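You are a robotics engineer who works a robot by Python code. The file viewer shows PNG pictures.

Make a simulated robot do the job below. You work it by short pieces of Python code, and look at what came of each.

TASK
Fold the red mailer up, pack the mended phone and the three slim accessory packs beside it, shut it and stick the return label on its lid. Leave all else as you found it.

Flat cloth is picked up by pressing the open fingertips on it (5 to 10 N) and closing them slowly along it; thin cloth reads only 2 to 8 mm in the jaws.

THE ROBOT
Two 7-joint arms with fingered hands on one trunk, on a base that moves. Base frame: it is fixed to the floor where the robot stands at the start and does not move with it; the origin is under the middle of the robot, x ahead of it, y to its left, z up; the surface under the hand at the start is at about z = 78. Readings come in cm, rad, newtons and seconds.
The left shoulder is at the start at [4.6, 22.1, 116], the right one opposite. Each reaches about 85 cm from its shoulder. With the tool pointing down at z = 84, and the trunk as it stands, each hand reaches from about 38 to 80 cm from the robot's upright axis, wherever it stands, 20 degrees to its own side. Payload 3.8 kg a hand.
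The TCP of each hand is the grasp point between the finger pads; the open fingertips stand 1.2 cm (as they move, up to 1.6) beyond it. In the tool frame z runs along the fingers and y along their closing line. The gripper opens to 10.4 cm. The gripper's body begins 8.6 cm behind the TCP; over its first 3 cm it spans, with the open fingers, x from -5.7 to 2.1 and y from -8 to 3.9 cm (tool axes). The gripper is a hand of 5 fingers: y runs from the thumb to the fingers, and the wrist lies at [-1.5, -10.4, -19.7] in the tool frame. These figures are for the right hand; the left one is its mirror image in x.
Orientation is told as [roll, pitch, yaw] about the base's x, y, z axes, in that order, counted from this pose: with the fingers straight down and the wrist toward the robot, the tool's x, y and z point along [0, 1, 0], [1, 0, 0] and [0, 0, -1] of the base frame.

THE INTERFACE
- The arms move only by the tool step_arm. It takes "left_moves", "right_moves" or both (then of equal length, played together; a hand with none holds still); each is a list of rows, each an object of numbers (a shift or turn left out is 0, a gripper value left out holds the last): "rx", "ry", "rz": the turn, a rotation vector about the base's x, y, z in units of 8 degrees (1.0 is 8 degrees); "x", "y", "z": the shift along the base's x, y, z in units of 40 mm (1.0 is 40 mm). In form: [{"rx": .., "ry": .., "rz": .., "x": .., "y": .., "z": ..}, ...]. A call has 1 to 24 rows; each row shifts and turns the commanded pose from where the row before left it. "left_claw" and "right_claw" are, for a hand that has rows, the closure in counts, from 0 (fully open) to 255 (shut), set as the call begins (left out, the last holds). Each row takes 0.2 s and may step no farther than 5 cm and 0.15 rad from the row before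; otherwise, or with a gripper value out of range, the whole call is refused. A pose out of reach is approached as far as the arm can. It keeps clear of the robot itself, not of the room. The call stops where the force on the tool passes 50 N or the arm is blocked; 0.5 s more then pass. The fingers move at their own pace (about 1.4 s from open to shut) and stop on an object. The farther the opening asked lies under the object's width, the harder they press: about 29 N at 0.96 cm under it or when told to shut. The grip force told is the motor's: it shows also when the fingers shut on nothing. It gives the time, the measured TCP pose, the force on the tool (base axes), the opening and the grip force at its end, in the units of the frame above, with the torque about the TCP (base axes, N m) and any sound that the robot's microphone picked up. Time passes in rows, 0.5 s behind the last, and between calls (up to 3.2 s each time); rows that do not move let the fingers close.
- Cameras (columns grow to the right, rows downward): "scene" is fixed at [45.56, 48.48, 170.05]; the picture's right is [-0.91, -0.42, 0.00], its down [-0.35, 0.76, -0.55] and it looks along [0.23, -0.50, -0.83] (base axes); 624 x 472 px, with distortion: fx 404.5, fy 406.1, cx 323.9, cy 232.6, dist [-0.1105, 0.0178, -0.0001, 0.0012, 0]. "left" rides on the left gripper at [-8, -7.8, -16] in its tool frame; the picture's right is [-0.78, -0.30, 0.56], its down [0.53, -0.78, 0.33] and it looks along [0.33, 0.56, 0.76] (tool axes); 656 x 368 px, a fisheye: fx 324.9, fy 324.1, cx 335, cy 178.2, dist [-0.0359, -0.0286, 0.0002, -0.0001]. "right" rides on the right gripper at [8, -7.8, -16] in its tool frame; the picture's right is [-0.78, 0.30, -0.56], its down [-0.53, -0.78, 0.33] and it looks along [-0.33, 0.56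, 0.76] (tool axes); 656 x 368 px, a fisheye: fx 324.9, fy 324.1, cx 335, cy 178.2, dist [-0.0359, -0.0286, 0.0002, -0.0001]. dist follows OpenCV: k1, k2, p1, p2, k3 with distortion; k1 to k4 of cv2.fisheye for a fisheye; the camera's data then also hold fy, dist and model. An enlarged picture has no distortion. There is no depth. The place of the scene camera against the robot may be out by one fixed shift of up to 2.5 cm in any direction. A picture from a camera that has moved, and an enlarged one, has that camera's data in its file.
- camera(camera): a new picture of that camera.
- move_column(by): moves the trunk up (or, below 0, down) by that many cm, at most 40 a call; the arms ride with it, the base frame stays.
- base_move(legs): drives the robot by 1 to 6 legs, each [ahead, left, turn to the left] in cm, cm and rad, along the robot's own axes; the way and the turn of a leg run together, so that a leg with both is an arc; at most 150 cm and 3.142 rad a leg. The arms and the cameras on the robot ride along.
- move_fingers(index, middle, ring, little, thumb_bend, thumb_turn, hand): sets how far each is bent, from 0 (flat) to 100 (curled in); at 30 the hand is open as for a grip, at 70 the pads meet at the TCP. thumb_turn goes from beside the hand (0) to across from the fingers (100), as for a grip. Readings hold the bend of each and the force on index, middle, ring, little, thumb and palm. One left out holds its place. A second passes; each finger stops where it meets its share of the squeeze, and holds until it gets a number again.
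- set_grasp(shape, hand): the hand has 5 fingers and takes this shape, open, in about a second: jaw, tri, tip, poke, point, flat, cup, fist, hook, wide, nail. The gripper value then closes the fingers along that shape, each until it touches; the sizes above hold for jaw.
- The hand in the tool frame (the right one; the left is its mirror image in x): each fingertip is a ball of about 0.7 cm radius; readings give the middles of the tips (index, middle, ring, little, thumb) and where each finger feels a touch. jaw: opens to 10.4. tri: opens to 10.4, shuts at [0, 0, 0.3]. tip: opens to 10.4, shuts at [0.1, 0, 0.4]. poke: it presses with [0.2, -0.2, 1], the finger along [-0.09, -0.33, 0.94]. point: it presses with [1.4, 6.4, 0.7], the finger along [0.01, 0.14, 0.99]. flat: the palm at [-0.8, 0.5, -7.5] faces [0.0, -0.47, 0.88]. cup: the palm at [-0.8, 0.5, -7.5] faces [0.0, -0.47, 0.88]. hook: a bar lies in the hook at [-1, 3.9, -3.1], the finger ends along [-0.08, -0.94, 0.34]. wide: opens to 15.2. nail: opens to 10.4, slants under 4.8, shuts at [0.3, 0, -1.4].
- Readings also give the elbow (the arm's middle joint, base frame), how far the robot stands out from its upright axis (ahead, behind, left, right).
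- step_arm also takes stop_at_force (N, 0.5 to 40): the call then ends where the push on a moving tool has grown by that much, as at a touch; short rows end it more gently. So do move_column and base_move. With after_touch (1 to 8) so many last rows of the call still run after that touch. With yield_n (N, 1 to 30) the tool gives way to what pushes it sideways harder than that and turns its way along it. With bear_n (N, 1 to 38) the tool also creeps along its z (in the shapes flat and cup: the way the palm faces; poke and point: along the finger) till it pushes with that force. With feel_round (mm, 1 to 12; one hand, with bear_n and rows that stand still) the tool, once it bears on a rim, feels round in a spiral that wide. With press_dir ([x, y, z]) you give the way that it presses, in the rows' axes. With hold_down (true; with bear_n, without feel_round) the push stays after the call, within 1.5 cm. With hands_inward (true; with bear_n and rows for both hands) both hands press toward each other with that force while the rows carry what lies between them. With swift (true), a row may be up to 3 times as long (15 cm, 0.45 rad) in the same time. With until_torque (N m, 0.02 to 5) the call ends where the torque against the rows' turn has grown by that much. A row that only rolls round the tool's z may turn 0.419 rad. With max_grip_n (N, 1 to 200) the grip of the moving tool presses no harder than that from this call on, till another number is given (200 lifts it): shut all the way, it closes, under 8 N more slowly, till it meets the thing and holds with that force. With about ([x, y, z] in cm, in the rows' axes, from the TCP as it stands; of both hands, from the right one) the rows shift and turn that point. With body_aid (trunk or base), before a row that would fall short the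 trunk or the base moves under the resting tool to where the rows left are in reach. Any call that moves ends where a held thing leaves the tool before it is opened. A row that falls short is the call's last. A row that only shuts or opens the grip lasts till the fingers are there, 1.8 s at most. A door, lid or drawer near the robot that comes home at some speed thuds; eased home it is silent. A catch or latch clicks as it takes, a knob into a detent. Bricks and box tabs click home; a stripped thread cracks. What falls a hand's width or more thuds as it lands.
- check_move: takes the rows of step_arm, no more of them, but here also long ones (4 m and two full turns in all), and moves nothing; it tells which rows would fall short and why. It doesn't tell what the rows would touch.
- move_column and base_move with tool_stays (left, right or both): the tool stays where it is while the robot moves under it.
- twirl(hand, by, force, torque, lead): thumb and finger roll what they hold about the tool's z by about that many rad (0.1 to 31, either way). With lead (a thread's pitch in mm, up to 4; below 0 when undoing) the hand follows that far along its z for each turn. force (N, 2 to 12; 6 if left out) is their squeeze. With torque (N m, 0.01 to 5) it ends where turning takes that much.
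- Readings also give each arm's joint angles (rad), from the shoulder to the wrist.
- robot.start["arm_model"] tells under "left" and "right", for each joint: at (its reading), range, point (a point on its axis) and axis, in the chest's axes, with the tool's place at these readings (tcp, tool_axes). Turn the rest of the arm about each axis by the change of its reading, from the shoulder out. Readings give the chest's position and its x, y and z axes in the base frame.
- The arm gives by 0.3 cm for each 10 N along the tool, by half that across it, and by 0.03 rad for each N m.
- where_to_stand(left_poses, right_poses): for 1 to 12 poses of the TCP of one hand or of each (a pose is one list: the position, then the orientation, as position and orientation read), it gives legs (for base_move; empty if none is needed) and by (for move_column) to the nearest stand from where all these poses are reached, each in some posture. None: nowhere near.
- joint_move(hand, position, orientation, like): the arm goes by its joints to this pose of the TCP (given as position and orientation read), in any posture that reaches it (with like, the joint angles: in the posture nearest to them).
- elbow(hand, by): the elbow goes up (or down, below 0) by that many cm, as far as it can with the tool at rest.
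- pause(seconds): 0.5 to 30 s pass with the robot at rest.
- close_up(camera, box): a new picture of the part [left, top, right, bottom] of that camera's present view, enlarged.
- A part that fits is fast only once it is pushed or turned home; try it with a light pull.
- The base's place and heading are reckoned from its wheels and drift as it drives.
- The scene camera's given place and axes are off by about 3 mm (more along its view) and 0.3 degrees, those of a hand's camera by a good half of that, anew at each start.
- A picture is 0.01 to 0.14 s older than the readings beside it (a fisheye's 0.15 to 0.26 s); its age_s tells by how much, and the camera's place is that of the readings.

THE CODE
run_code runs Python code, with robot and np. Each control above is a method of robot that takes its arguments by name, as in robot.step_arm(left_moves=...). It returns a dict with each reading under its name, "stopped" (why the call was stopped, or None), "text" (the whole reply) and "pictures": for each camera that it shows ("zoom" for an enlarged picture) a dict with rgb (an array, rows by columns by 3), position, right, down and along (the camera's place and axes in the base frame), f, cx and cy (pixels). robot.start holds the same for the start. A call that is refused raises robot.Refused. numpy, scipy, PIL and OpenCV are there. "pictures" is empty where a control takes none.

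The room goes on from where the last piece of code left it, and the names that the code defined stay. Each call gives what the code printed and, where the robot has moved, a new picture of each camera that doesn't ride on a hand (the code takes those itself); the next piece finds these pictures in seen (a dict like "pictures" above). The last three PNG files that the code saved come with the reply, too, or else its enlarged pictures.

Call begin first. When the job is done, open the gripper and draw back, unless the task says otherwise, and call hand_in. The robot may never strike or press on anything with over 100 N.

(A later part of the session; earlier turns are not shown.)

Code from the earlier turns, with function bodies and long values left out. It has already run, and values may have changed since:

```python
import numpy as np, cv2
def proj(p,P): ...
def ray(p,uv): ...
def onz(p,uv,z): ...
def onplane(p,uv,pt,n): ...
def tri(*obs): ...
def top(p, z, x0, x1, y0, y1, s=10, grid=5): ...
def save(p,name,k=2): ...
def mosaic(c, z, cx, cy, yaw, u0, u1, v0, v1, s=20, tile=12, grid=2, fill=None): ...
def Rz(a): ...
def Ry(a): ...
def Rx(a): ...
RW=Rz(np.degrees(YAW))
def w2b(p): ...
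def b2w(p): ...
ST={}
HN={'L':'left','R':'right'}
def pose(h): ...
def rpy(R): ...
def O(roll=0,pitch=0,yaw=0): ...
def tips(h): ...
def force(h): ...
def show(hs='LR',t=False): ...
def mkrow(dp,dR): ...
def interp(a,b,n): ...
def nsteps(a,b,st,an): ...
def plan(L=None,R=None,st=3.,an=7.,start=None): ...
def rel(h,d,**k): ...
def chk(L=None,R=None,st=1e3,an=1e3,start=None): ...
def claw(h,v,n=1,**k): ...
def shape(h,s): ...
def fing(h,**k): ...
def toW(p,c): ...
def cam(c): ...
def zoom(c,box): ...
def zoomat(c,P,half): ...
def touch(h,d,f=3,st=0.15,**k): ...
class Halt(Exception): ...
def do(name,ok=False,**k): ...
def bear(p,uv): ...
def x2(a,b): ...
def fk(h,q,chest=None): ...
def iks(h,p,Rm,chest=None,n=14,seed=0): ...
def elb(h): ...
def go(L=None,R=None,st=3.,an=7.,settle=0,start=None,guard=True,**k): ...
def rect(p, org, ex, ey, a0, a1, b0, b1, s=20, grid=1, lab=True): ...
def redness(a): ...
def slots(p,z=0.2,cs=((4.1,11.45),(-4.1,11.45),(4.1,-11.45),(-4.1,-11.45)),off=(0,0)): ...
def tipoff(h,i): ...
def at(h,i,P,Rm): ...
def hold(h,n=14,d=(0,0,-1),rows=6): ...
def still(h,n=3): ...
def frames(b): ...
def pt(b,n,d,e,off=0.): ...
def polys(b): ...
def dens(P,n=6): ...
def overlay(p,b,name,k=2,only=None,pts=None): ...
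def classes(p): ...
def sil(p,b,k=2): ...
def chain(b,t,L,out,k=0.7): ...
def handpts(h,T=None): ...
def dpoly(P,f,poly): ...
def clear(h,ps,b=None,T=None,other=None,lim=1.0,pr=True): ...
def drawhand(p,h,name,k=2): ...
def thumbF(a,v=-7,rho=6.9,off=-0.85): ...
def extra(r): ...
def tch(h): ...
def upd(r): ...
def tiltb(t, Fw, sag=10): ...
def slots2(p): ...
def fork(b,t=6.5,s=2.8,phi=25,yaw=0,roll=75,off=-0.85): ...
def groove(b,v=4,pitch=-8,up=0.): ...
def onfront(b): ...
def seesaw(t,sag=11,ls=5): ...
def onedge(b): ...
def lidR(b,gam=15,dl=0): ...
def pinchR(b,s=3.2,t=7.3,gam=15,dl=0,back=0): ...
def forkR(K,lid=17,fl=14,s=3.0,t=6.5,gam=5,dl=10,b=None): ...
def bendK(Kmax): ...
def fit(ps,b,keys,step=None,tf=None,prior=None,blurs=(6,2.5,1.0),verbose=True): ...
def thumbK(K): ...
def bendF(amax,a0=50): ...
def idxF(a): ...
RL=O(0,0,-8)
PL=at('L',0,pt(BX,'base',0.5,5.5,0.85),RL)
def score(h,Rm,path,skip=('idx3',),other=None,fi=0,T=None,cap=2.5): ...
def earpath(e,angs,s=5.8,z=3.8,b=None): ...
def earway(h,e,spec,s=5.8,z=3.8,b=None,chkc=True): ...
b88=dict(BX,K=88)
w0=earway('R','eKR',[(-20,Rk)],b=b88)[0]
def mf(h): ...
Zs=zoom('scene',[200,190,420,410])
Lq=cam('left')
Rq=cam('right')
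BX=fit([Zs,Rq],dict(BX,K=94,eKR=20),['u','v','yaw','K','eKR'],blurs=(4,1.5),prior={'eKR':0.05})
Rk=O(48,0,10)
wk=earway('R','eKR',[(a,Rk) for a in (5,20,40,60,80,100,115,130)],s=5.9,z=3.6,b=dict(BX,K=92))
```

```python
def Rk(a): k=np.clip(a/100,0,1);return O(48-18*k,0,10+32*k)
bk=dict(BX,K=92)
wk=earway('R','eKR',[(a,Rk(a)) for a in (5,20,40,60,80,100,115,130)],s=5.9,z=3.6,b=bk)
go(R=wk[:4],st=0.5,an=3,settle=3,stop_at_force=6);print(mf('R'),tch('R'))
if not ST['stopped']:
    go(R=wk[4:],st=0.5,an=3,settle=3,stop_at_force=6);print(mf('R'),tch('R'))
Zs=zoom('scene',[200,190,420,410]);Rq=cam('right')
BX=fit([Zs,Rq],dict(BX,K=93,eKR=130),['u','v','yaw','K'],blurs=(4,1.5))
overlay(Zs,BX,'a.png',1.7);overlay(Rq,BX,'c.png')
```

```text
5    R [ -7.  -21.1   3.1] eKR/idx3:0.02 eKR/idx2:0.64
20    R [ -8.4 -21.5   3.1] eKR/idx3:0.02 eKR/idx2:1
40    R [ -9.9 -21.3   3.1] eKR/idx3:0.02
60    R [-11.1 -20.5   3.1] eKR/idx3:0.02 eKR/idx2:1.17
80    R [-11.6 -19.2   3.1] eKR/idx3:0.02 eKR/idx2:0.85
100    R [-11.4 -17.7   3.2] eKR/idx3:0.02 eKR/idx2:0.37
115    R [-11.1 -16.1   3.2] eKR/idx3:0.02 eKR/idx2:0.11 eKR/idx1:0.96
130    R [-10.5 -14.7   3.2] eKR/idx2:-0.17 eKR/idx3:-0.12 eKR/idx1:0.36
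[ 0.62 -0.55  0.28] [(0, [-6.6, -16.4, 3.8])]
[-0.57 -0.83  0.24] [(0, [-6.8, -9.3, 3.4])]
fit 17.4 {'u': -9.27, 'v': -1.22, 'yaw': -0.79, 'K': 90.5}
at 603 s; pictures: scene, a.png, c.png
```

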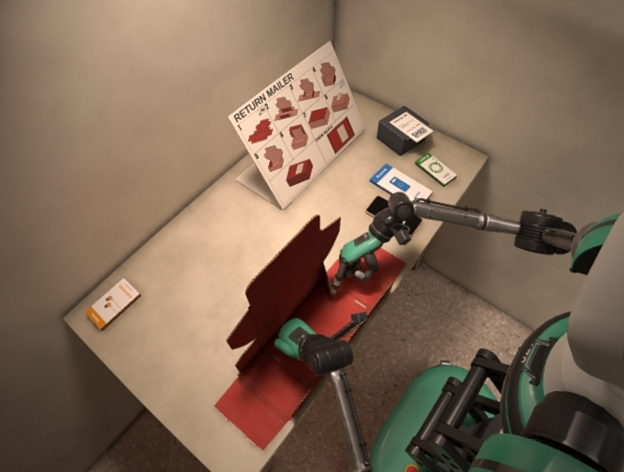

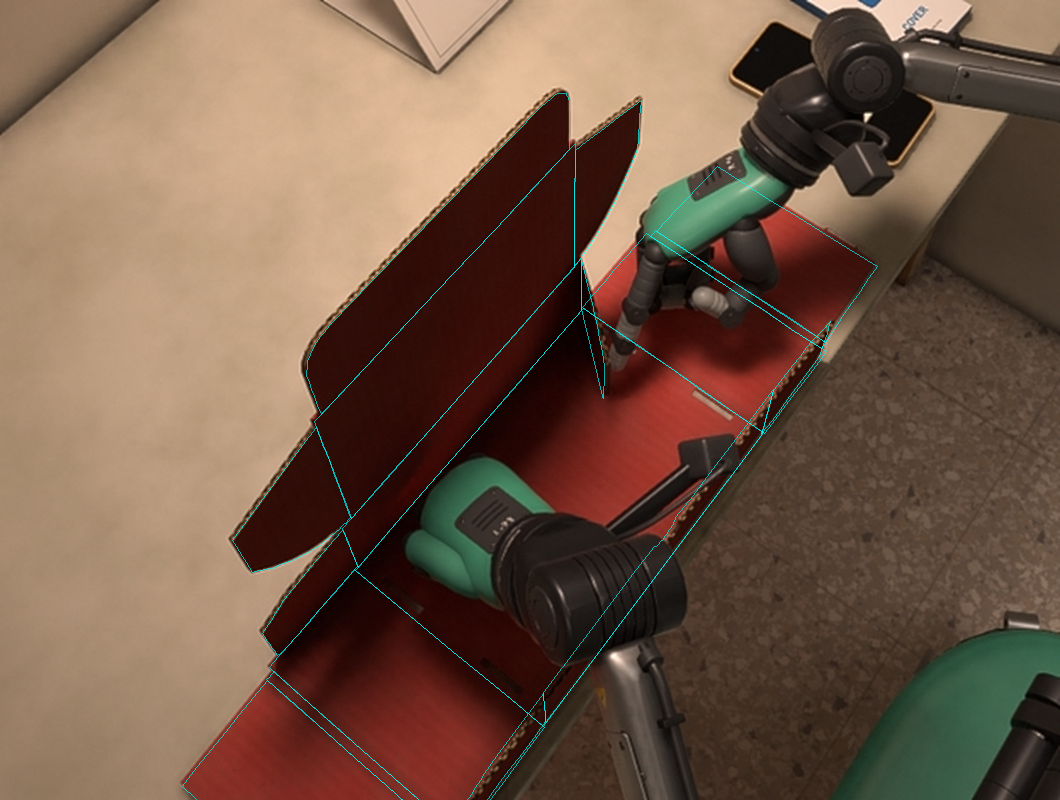

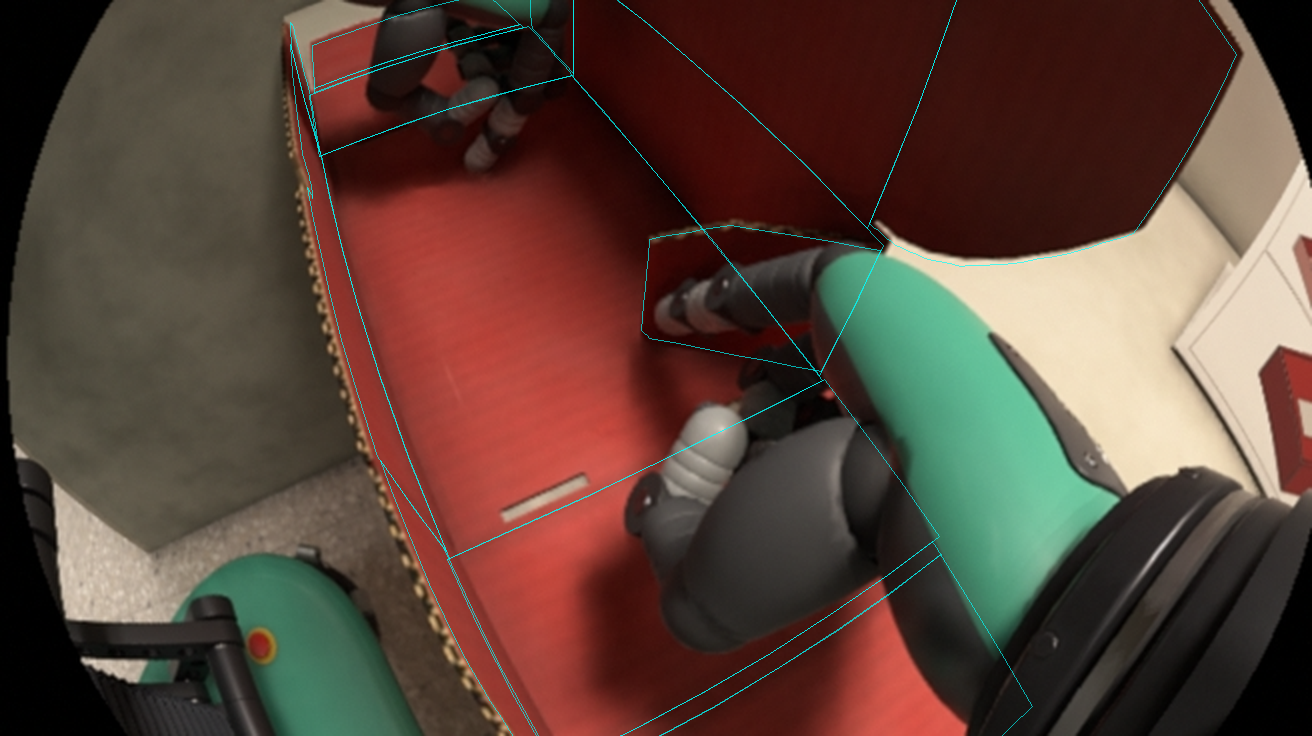

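```python
go(R=[wk[6],wk[5],wk[4],wk[3]],st=0.6,an=3,settle=2,stop_at_force=6);print(tch('R'))
Rq=cam('right');overlay(Rq,dict(BX,eKR=95),'b.png')
BX['eKR']=95
def Rf(a): return O(10,-15,15+0.42*max(a,0))
wf=earway('R','eFR',[(a,Rf(a)) for a in (-16,5,20,40,60,80,100,115,129)],s=5.9,z=3.6)
go(R=[(pose('R')[0]+[0,-5,6],None),(wf[0][0]+[0,-5,7],wf[0][1])])
go(R=[(wf[0][0]+[0,-3,0],wf[0][1]),wf[0]],st=0.8,stop_at_force=4);print(tch('R'))
go(R=wf[1:5],st=0.5,an=3,settle=3,stop_at_force=6);print(mf('R'),tch('R'))
if not ST['stopped']:
    go(R=wf[5:],st=0.5,an=3,settle=3,stop_at_force=6);print(mf('R'),tch('R'))
if not ST['stopped']:
    go(R=wf[-2:3:-1],st=0.6,an=3,settle=2,stop_at_force=6);print(tch('R'))
Zs=zoom('scene',[200,190,420,410]);Rq=cam('right')
BX=fit([Zs,Rq],dict(BX,eFR=95),['u','v','yaw','K'],blurs=(4,1.5))
overlay(Zs,BX,'a.png',1.7);overlay(Rq,BX,'c.png')
```

```text
[]
-16    R [-25.  -21.    2.2] 
5    R [-22.7 -21.7   2.2] eFR/idx3:0.02 eFR/idx2:0.11
20    R [-20.9 -22.2   2.2] eFR/idx3:0.02 eFR/idx2:0.18
40    R [-18.4 -22.1   2.2] eFR/idx3:0.02 eFR/idx2:0.27
60    R [-16.2 -21.3   2.2] eFR/idx3:0.02 eFR/idx2:0.34
80    R [-14.5 -19.9   2.2] eFR/idx3:0.02 eFR/idx2:0.4
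100    R [-13.4 -18.3   2.2] eFR/idx3:0.02 eFR/idx2:0.44
115    R [-13.  -16.9   2.2] eFR/idx3:0.02 eFR/idx2:0.46
129    R [-13.  -15.7   2.2] eFR/idx3:0.02 eFR/idx2:0.46
[step_arm] right hand out of reach, approached as far as the arm can: row 8 (row 8: joint 4 at its end (1 is at the shoulder); short by 1.0 cm and 0.052 rad)
  off R [ 3.54  0.11 -0.15] 8.5 deg
[step_arm] right hand out of reach, approached as far as the arm can: row 2 (row 2: joint 4 at its end (1 is at the shoulder); short by 0.8 cm and 0.017 rad)
  off R [ 3.41 -4.68  5.92] 8.0 deg
[]
[step_arm] stopped in row 11 (right hand): touch
  off R [-6.3  -2.34  2.39] 23.0 deg
[ 0.92 -2.36  0.  ] [(0, [-17.3, -20.3, 5.9])]
fit 35.0 {'u': -9.21, 'v': -1.16, 'yaw': -0.83, 'K': 90.53}
at 612 s; pictures: scene, b.png, a.png, c.png
```

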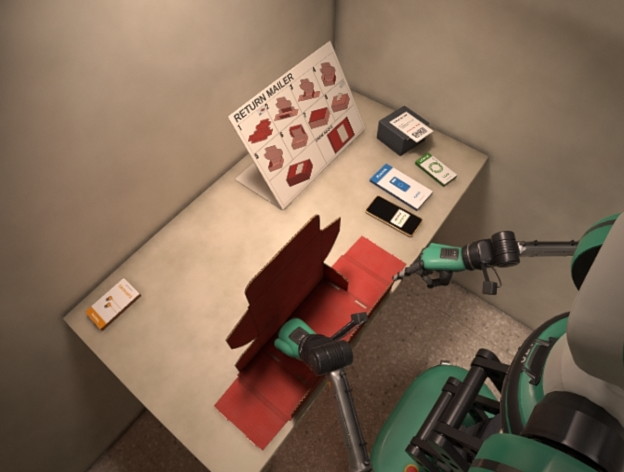

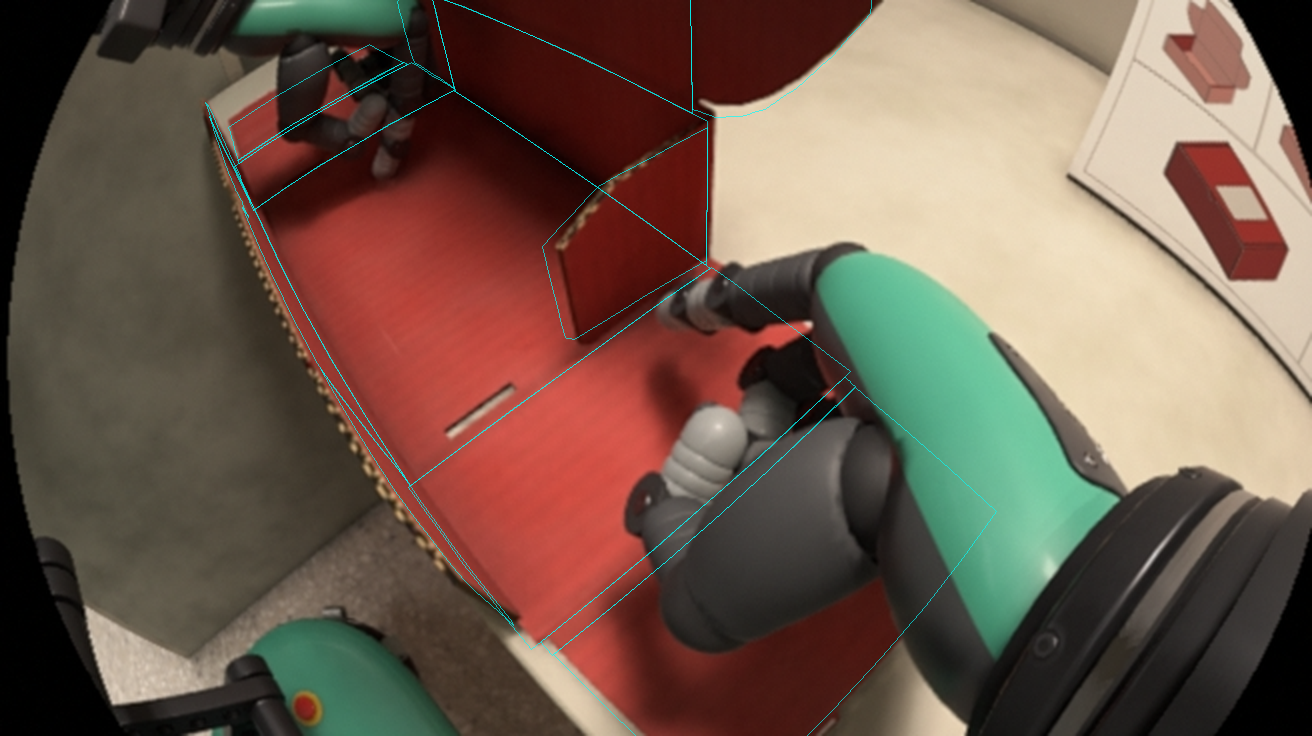

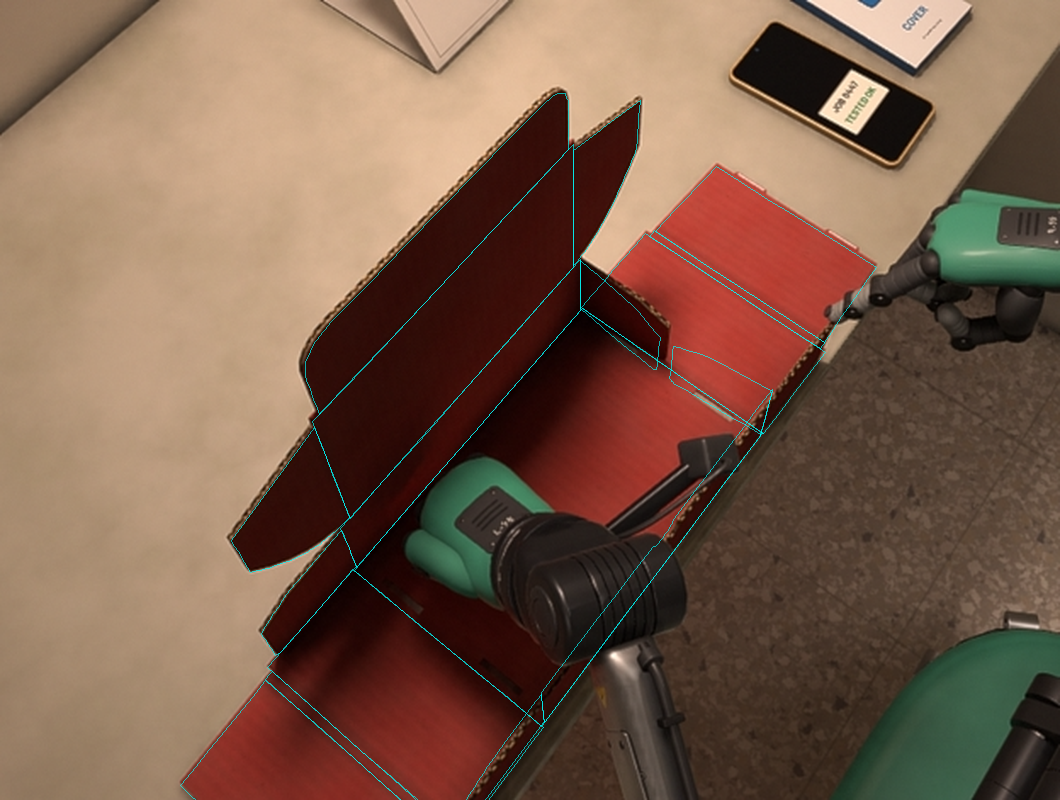

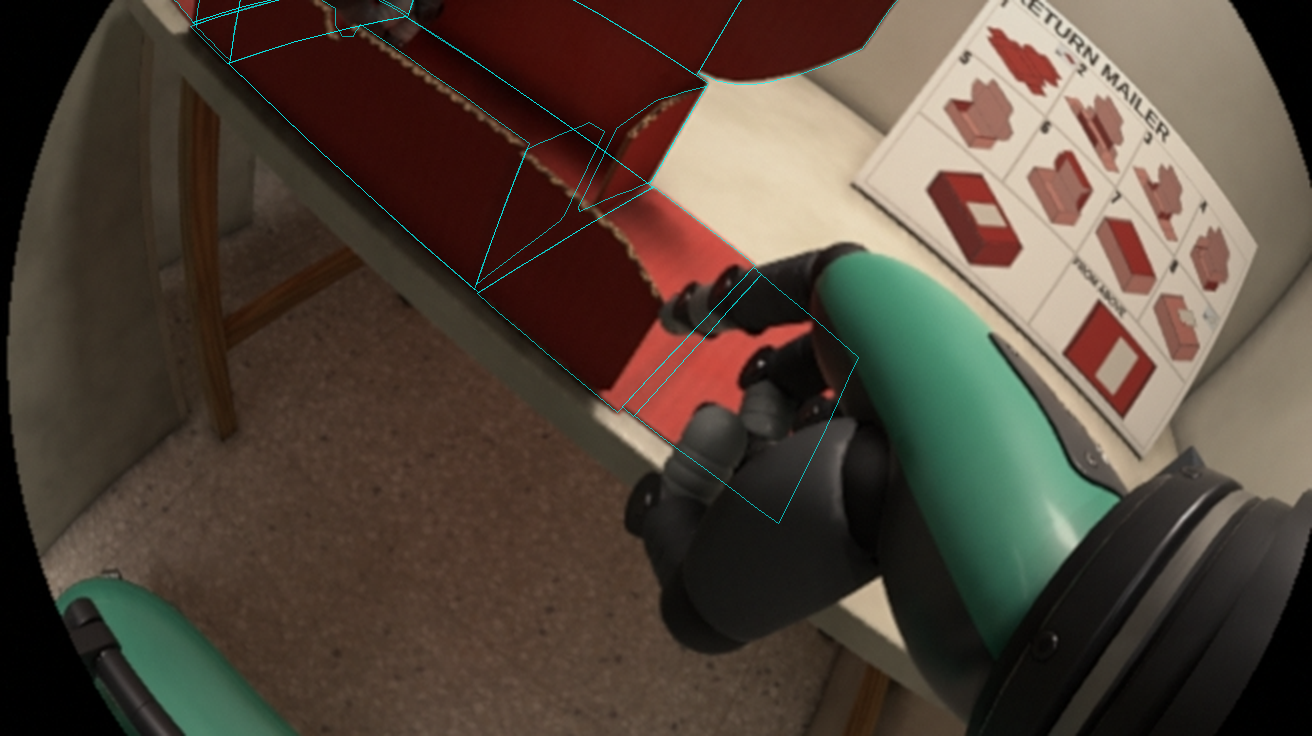

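```python
def do(name,ok=False,**k):
    r=upd(getattr(robot,name)(**k)); e=extra(r)
    if e: print('['+name+']',e)
    s=r['stopped']
    if 'leant on' in r['text'] or (not ok and ((s and 'as much as was asked' not in s) or (name=='step_arm' and 'out of reach' in r['text']))):
        show(); raise Halt(str(s))
    return r
BX['eKR']=90
rel('R',[0,-4,2]);rel('L',[0,0,2]);shape('L','poke')
do('base_move',legs=[[-7,0,0]],tool_stays='left');show()
Lq=cam('left');Rq=cam('right');Zs=zoom('scene',[200,190,420,410])
BX=fit([Zs,Rq,Lq],dict(BX,eFR=0),['u','v','yaw','K'],blurs=(4,1.5))
PL=at('L',0,pt(BX,'base',0.5,5.5,0.85),RL)
go(L=(PL[0]+[0,0,0.9],RL),st=1,stop_at_force=4);touch('L',[0,0,-1.6],3,0.12);hold('L',9,rows=6)
wf=earway('R','eFR',[(a,Rf(a)) for a in (-16,5,20,40,60,80,100,115,129)],s=5.9,z=3.6,chkc=False)
pre=[(wf[0][0]+[-1,-4,3],wf[0][1]),(wf[0][0]+[0,-3,0],wf[0][1])]
print(chk(R=pre+wf)[:200]);overlay(Lq,BX,'a.png')
```

```text
[step_arm] right hand out of reach, approached as far as the arm can: row 2 (row 2: joint 4 at its end (1 is at the shoulder); short by 2.3 cm and 0.0 rad)
L p [-8.49  4.32  1.05] rpy [-0.1 -0.5 -7.8] F [ 3.1  1.2 12.1] w 0.01 ff [12.4, 0.0, 0.0, 0.0, 0.0, 0.0] q [ 0.34  0.48 -0.48  1.98  0.25 -1.32  0.49] elb [-45.  25.  12.]
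R p [-22.44 -25.28   5.59] rpy [ 12.2 -13.7  17. ] F [0.6 0.7 0.1] w 5.97 ff [0.1, 0.0, 0.1, 0.1, 0.1, 0.0] q [-0.48  0.93 -0.01  2.51  0.49 -0.75  0.55] elb [-61. -55.  22.]
Traceback (most recent call last):
  File "code68", line 10, in <module>
    rel('R',[0,-4,2]);rel('L',[0,0,2]);shape('L','poke')
    ~~~^^^^^^^^^^^^^^
  File "code13", line 43, in go
    r=do('step_arm',**{HN[h]+'_moves':rows[h][i:i+m] for h in rows},**k);i+=m
  File "code68", line 7, in do
    show(); raise Halt(str(s))
            ^^^^^^^^^^^^^^^^^^
Halt: None
at 613 s; pictures: scene
```

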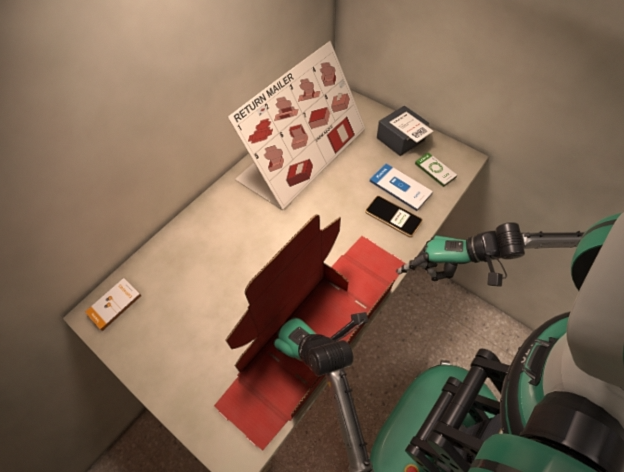

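```python
rel('L',[0,0,2.8]);shape('L','poke')
do('base_move',legs=[[-7,0,0]],tool_stays='left');show()
Lq=cam('left');Rq=cam('right');Zs=zoom('scene',[200,190,420,410])
BX=fit([Zs,Rq,Lq],dict(BX,eFR=0),['u','v','yaw','K'],blurs=(4,1.5))
PL=at('L',0,pt(BX,'base',0.5,5.5,0.85),RL)
go(L=(PL[0]+[0,0,0.9],RL),st=1,stop_at_force=4);touch('L',[0,0,-1.6],3,0.12);hold('L',9,rows=6)
wf=earway('R','eFR',[(a,Rf(a)) for a in (-16,5,20,40,60,80,100,115,129)],s=5.9,z=3.6,chkc=False)
pre=[(wf[0][0]+[-1,-3,1],wf[0][1])]
print(chk(R=pre+wf)[:200]);overlay(Lq,BX,'a.png')
```

```text
off L [-0.15  0.05 -0.64] 0.4 deg
L p [-8.65  4.38  3.09] rpy [ 0.1 -0.1 -7.9] F [ 0.5 -1.4  0.8] w 0.01 ff [0.1, 0.1, 0.0, 0.0, 0.1, 0.0] q [ 0.56  0.39 -0.49  1.74  0.31 -1.33  0.4 ] elb [-47.  22.  14.]
R p [-29.46 -25.4    5.59] rpy [ 12.1 -13.8  17. ] F [ 0.3  0.5 -0.5] w 5.97 ff [0.0, 0.0, 0.0, 0.1, 0.1, 0.1] q [-0.48  0.93 -0.    2.51  0.5  -0.74  0.55] elb [-68. -55.  22.]
fit 45.2 {'u': -9.34, 'v': -1.13, 'yaw': -0.88, 'K': 90.34}
[step_arm] stopped in row 10 (left hand): touch
  off L [-0.02  0.02  0.84] 0.0 deg
every row is in reach | right fingertips at the last pose, as now bent (base frame): [[56.5, 10.7, 81.6], [55.0, 3.0, 84.4], [56.2, 1.7, 84.8], [57.2, 0.8, 85.1], [53.6, 4.3, 84.1]]
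at 621 s; pictures: scene, a.png
```

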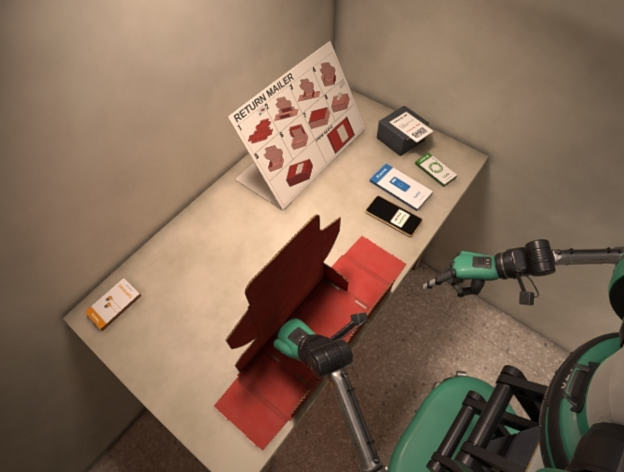

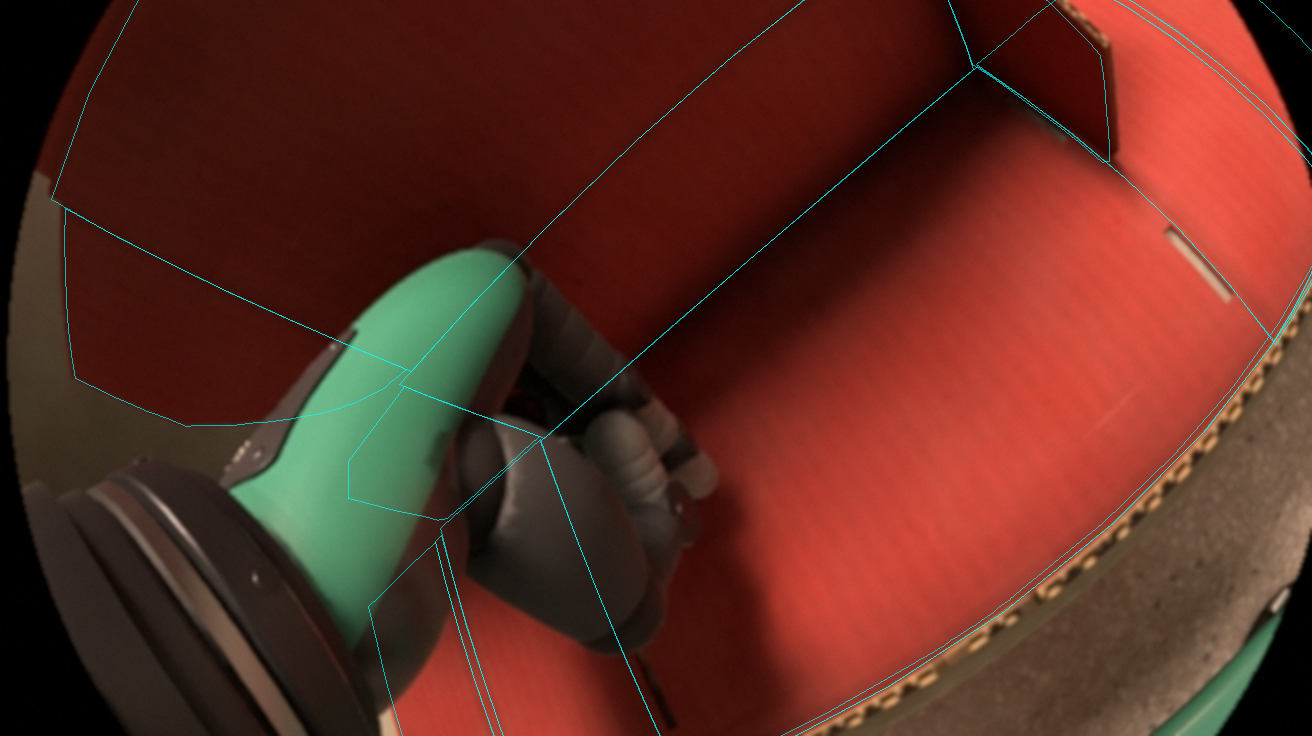

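```python
wf=earway('R','eFR',[(a,Rf(a)) for a in (-16,5,20,40,60,80,100,115,131)],s=5.9,z=3.4,chkc=False)
go(R=pre+[wf[0]],st=1,stop_at_force=4);print(tch('R'))
go(R=wf[1:5],st=0.5,an=3,settle=3,stop_at_force=6);print(mf('R'),tch('R'))
if not ST['stopped']:
    go(R=wf[5:],st=0.5,an=3,settle=3,stop_at_force=6);print(mf('R'),tch('R'))
if not ST['stopped']:
    go(R=wf[-2:3:-1],st=0.6,an=3,settle=2,stop_at_force=6);print(tch('R'))
Zs=zoom('scene',[200,190,420,410]);Rq=cam('right')
BX=fit([Zs,Rq],dict(BX,eFR=90),['u','v','yaw','K'],blurs=(4,1.5))
overlay(Zs,BX,'a.png',1.7);overlay(Rq,BX,'c.png')
```

```text
[]
[-0.62 -1.28 -0.3 ] [(0, [-12.8, -15.9, 3.2])]
[ 0.79 -1.08  0.51] [(0, [-12.6, -9.3, 3.3])]
[]
fit 24.2 {'u': -8.6, 'v': -1.28, 'yaw': 1.55, 'K': 90.69}
at 638 s; pictures: scene, a.png, c.png
```

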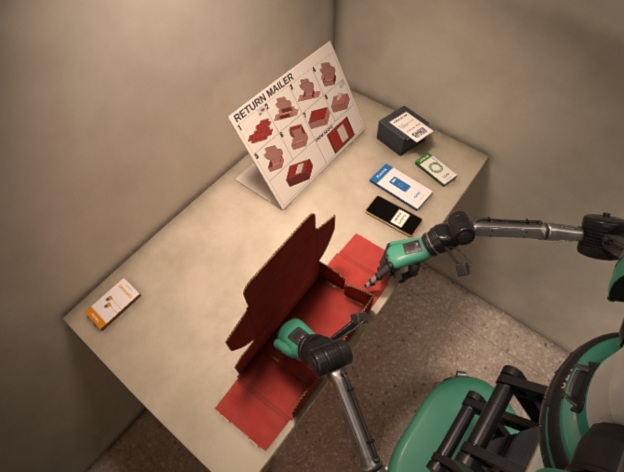

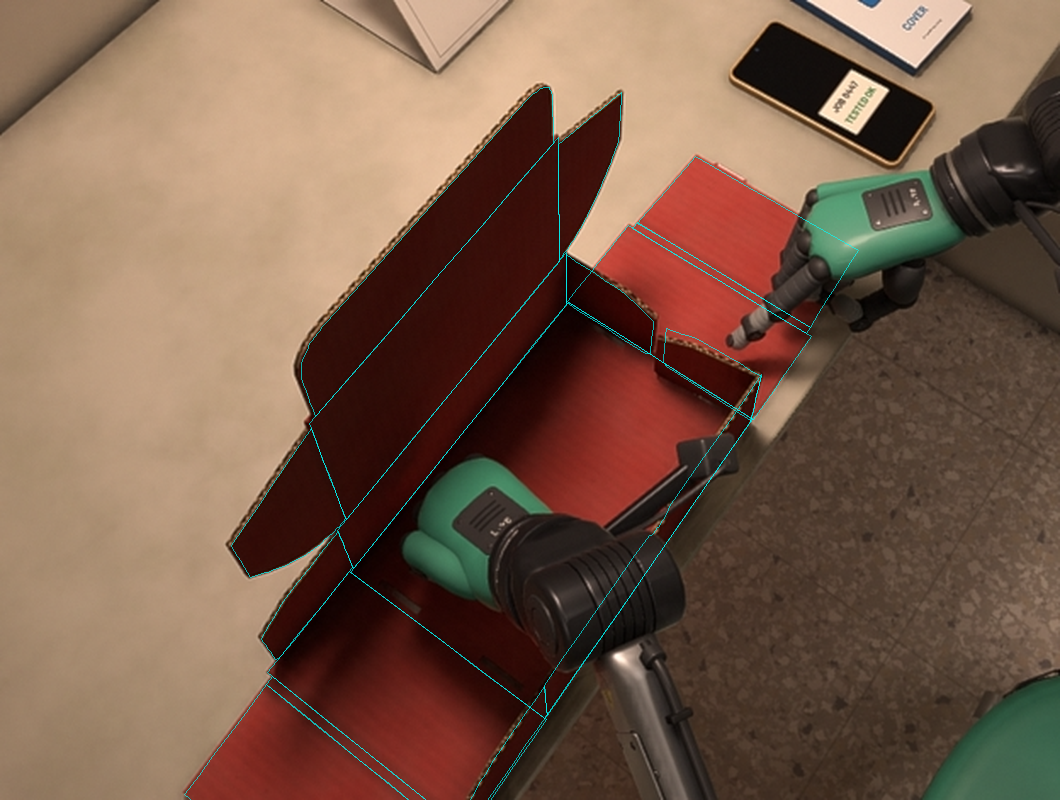

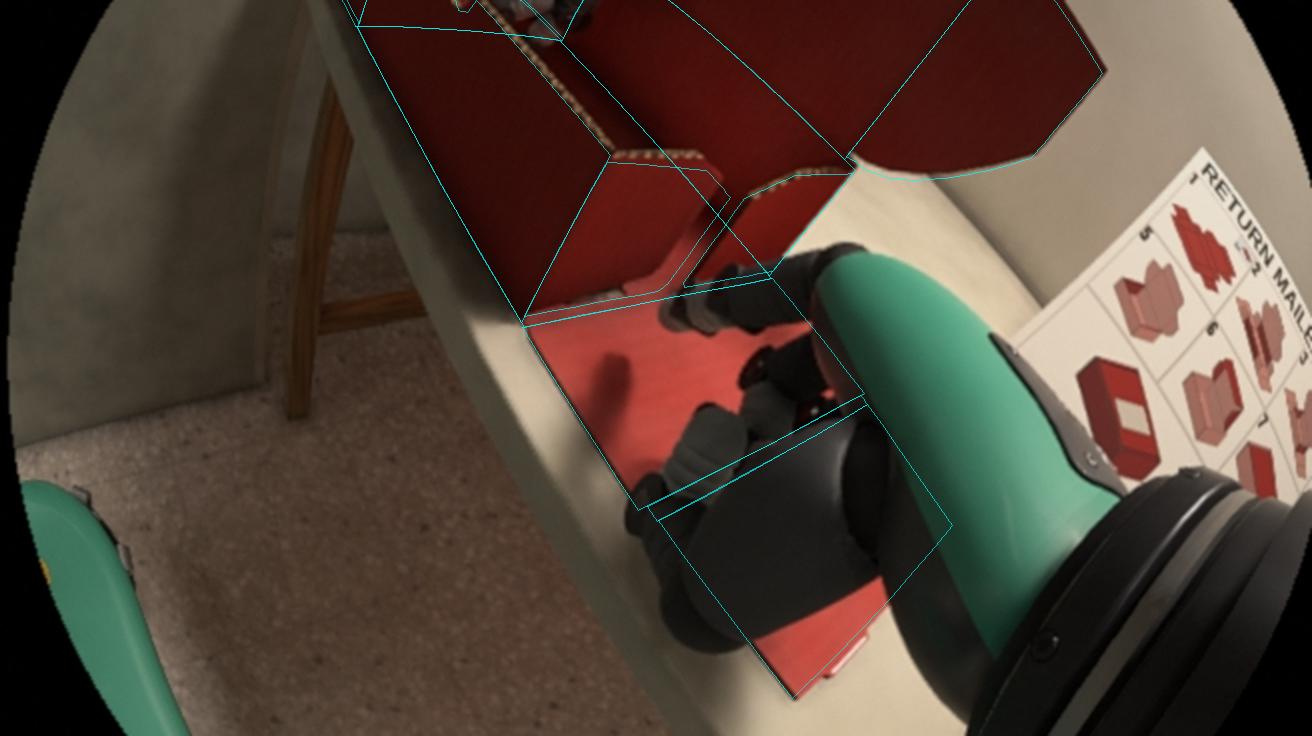

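```python
BX['eFR']=97
rel('R',[0,-2,9])
R1=O(0,-10,40)
def T(P,Rm=None,h='R',i=0): return at(h,i,P,Rm)
# lid
w=[T(pt(BX,'lid',7,-8,3),R1),T(pt(dict(BX,K=86.5),'lid',7,-8,0.88),R1)]
for x in w: clear('R',x,BX,other=pose('L'))
go(R=w[0]);go(R=w[1],st=0.3,settle=2,stop_at_force=4);print(tch('R'));go(R=w[0],st=1)
# front wall and tab from inside
R2=O(0,5,45)
w=[T(pt(BX,'base',-4.5,-8.0,12),R2),T(pt(BX,'base',-4.5,-8.0,6.0),R2),T(pt(dict(BX,F=87.5),'F',6.0,-8.0,0.88),R2),T(pt(BX,'base',-3.5,-8.5,6.0),R2),T(pt(dict(BX,F=88,eFR=89),'eFR',4.8,6.0,0.88),R2)]
for x in w: clear('R',x,BX,other=pose('L'))
print(chk(R=w)[:150])
```

```text
R [ -7.4 -13.9  13.9] 
    R [ -4.2 -13.8  14. ] fR/lit1:-0.89 lid/idx2:-0.83 fR/lit2:-0.82 lid/idx1:-0.7 fR/ring1:-0.67 lid/idx3:-0.64 fR/ring2:-0.6 fR/mid1:-0.09 fR/mid2:-0.02
[]
    R [-16.1 -14.4  12.9] 
    R [-16.1 -14.4   6.9] 
    R [-18.8 -14.5   6.9] F/idx3:-0.21 F/idx2:0.16
    R [-15.1 -14.9   6.9] 
    R [-14.8 -17.4   7. ] eFR/idx3:-0.6 eFR/idx2:0.12
every row is in reach | right fingertips at the last pose, as now bent (base frame): [[56.7, 8.2, 84.3], [53.0, 3.3, 89.8], [53.6, 1.8, 90.6], [54.2,
at 645 s; pictures: scene
```

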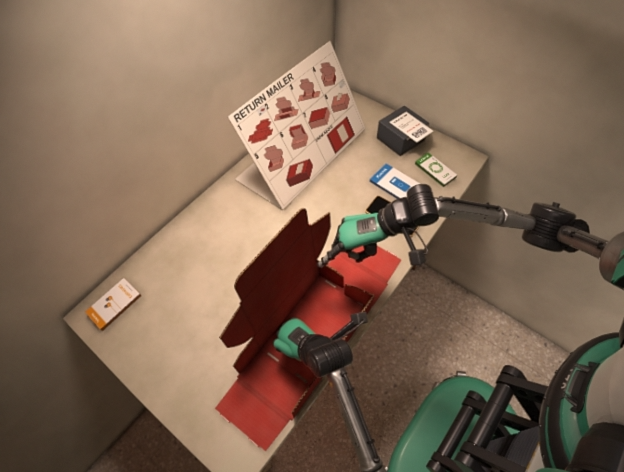

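```python
go(R=w[:2],st=1.2,stop_at_force=4);go(R=w[2],st=0.3,settle=2,stop_at_force=4);print(tch('R'))
go(R=w[3],st=0.8);go(R=w[4],st=0.3,settle=2,stop_at_force=4);print(tch('R'));go(R=w[3],st=0.8);rel('R',[-1,-2,8])
Zs=zoom('scene',[200,190,420,410]);Rq=cam('right');Lq=cam('left')
BX=fit([Zs,Rq,Lq],dict(BX,F=88,eFR=90,K=86),['u','v','yaw','K','lid'],blurs=(4,1.5))
overlay(Zs,BX,'a.png',1.7);overlay(Rq,BX,'c.png')
```

```text
[(0, [-16.4, -9.9, 7.8])]
[]
fit 14.5 {'u': -8.6, 'v': -1.28, 'yaw': 1.55, 'K': 85.85, 'lid': 0.72}
at 660 s; pictures: scene, a.png, c.png
```

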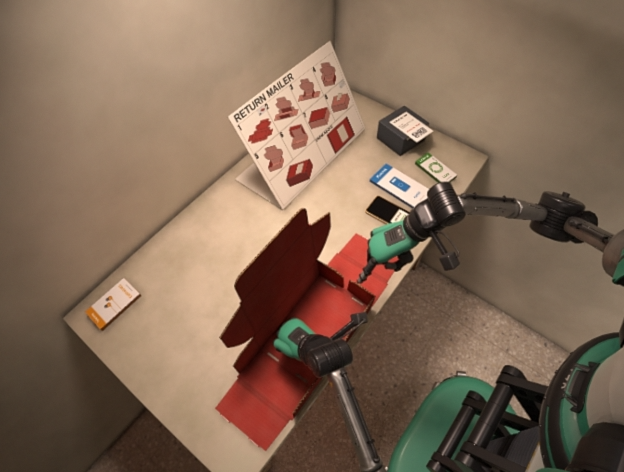

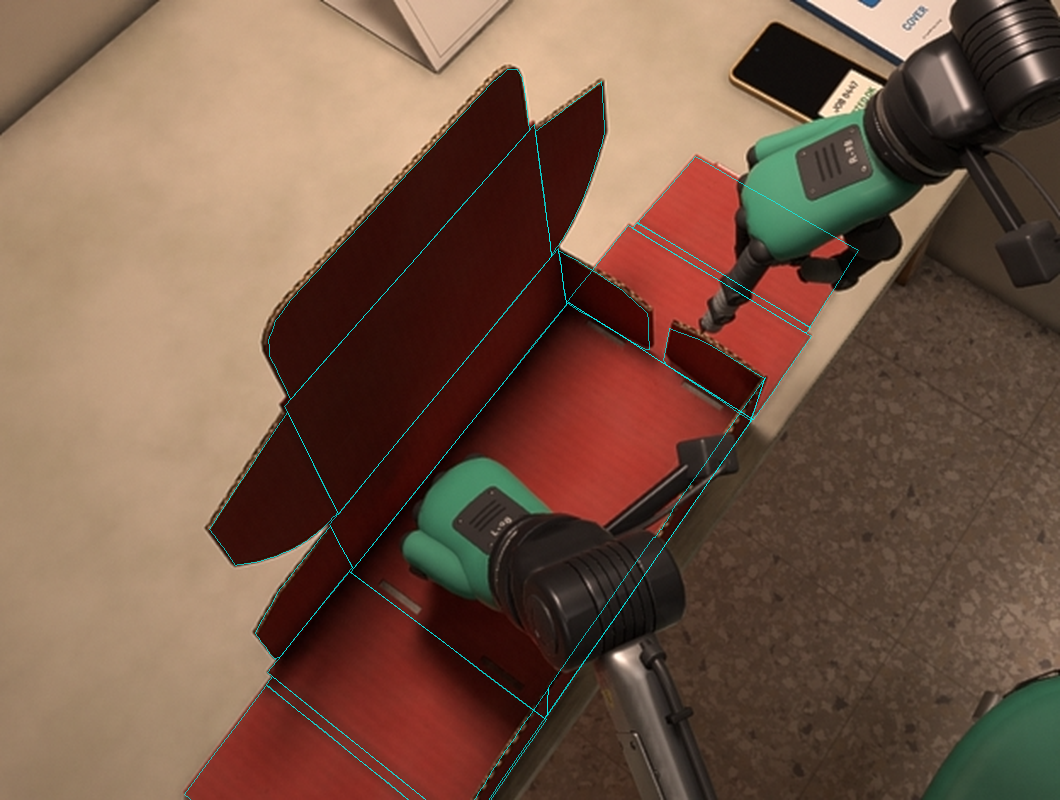

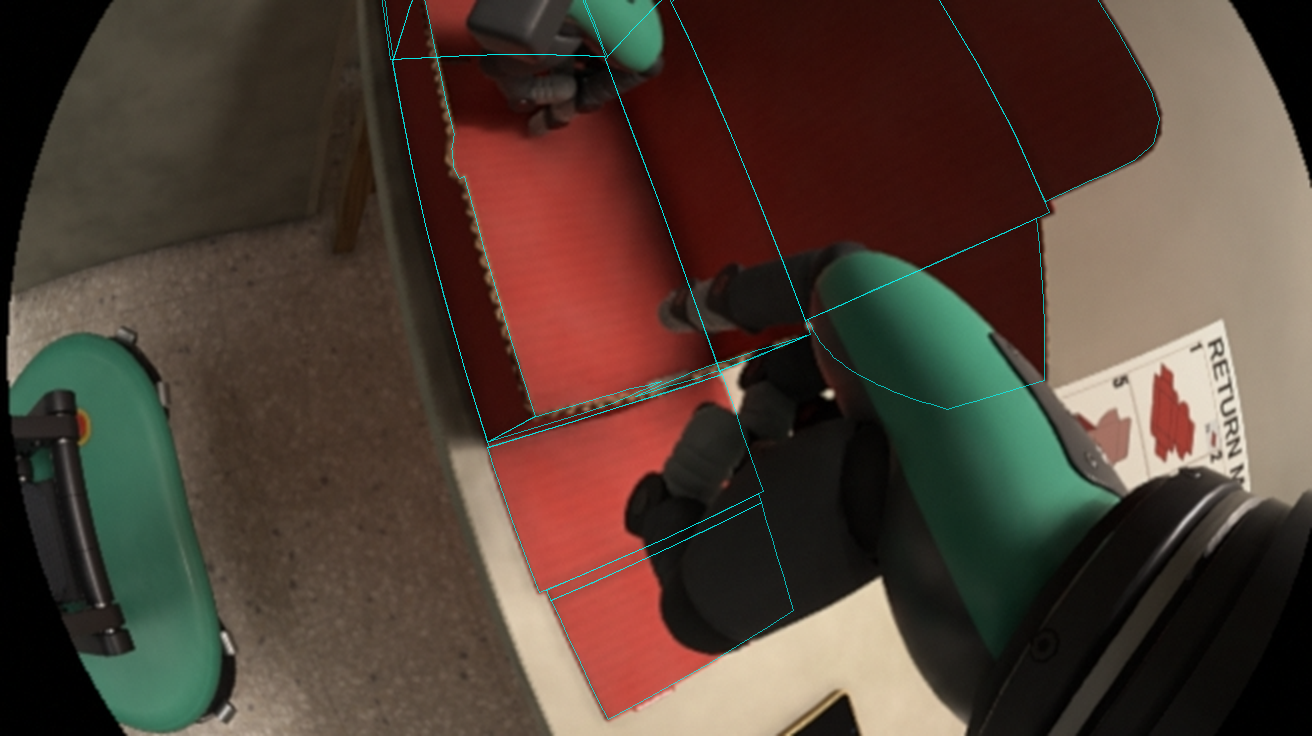

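```python
BX['F']=86.5
RR=O(0,-6,80)
go(R=([-8,-26,14],RR))
shape('R','nail');claw('R',150);fing('R',index=92);still('R',5);print(ST['right_fingertips'])
hold('L',13,rows=4)
Pn=pt(BX,'iR',8.9,0)
go(R=[at('R',4,Pn+[0,0,5],RR),at('R',4,Pn+[0,0,1.5],RR)],stop_at_force=5)
touch('R',[0,0,-1.2],2.0,0.08);show('R',True);print(tch('R'))
def sidepath(S,a,m,i,r=7.5,off=0.,e=0):
    return pt(dict(BX,**{'s'+S:a,'m'+S:m,'i'+S:i}),'i'+S,r,e,off)
for a,m,i in ((30,5,5),(60,7,7),(90,10,10),(90,30,30),(90,50,50)):
    clear('R',at('R',4,sidepath('R',a,m,i,6.7,-0.85),RR),dict(BX,sR=a,mR=m,iR=i),other=pose('L'),lim=1.5)
save(zoomat('right',Pn,5),'a.png',1.3)
```

```text
[[0.4, -0.6, -3.36], [-0.89, -0.4, -4.73], [-2.56, -0.69, -5.46], [-3.68, -0.79, -6.21], [0.12, -2.93, -1.5]]
[step_arm] stopped in row 15 (right hand): touch
R p [ -7.21 -27.47  -0.34] rpy [ 0.1 -5.8 80.2] F [ 0.2 -0.3  1.7] w 1.68 ff [0.0, 0.0, 0.1, 0.0, 1.4, 0.1] q [ 0.91  0.51 -0.64  1.02  1.49 -1.32 -1.31] elb [-40. -44.  21.]
  bend [92.0, 93.0, 95.0, 96.0, 41.0, 100.0] tips [[-7.96, -29.36, 3.76], [-6.47, -28.49, 4.32], [-4.89, -29.13, 5.02], [-3.81, -29.49, 5.75], [-7.84, -30.47, 0.85]]
[(4, [-7.5, -30.7, 0.1])]
    R [ -7.3 -23.2   6.8] iR/th3:-0 iR/th2:0.51 iR/idx3:1.27 iR/idx2:1.35
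    R [ -7.4 -17.1  12.4] iR/th3:-0 iR/idx3:1.02 iR/th2:1.14 iR/idx2:1.29 iR/ring2:1.37 iR/ring3:1.42
    R [-7.7 -8.7 13.9] iR/th3:0 iR/idx2:1.17 iR/idx3:1.19 iR/mid2:1.46
    R [-7.8 -4.6 11.3] iR/th3:0 iR/th2:1.35
    R [-7.8 -3.1  6.8] iR/th3:0 iR/th2:0.37 other_palm/mid1:0.82 other_palm/mid2:0.89 other_idx1/mid1:1.34 other_idx1/mid2:1.41
at 678 s; pictures: scene, a.png
```

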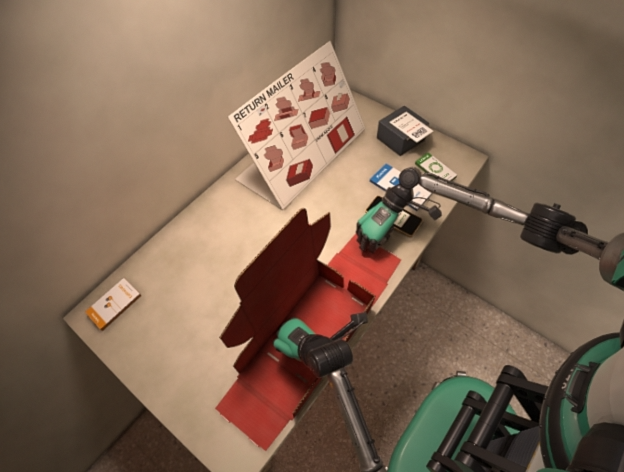

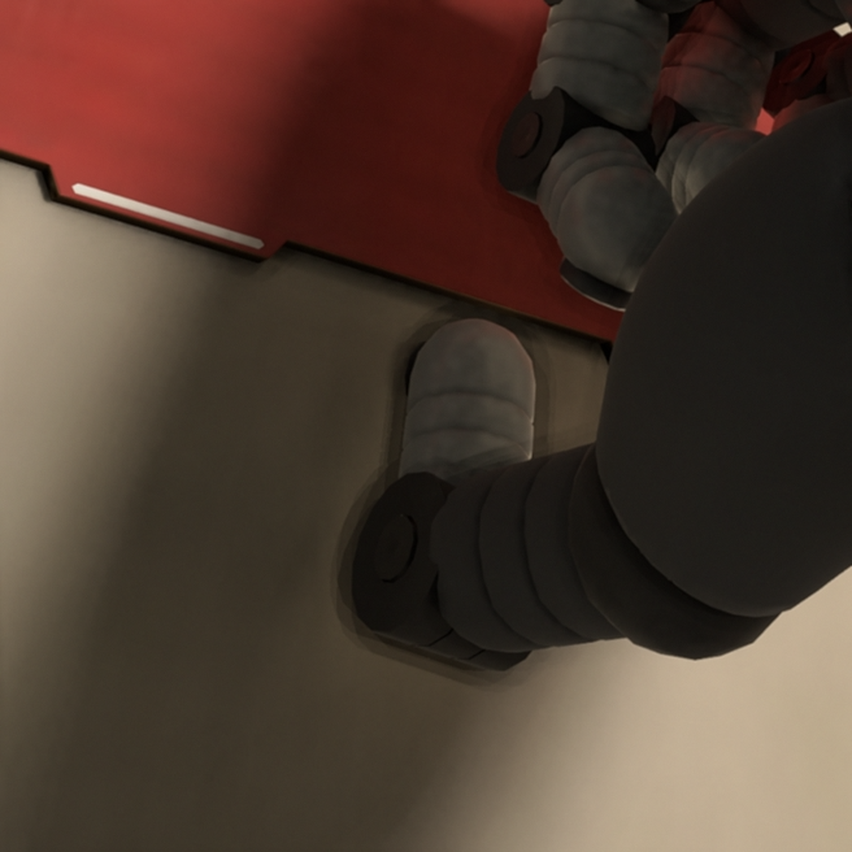

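```python
RR=O(0,2,85)
P=tips('R')[4]
go(R=at('R',4,P+[0,0,0.3],RR),st=0.3,an=3)
touch('R',[0,0,-0.8],1.5,0.06);still('R');print(tips('R')[4],tch('R'),mf('R'))
touch('R',[0,1.6,0],2.5,0.06);still('R');print(tips('R')[4],tch('R'),mf('R'))
VD=[float(x) for x in RW@np.array([0,1.,0])]
r=go(R=(pose('R')[0]+[0,0,0.1],None),st=0.02,bear_n=3,press_dir=VD);print(tips('R')[4],tch('R'),force('R'))
r=go(R=(pose('R')[0]+[0,0.05,1.2],None),st=0.08,bear_n=3,press_dir=VD);print(tips('R')[4],tch('R'),force('R'))
save(zoomat('right',Pn,7),'a.png',1.3)
```

```text
[step_arm] stopped in row 9 (right hand): touch
  off R [-0.07  0.02  0.55] 0.0 deg
[ -7.95 -30.57   0.83] [] [-0.02 -0.26 -0.04]
[step_arm] stopped in row 16 (right hand): touch
  off R [ 0.11 -0.69  0.  ] 0.0 deg
[ -7.78 -29.74   0.77] [(4, [-7.6, -29.2, 0.0])] [-0.65 -0.63  1.78]
[ -7.74 -29.89   0.82] [(4, [-7.8, -29.4, 0.3])] [-0.67 -3.01  2.6 ]
[ -7.74 -29.94   1.93] [(4, [-8.3, -29.4, 1.2])] [-0.01 -1.84  0.6 ]
at 691 s; pictures: scene, a.png
```

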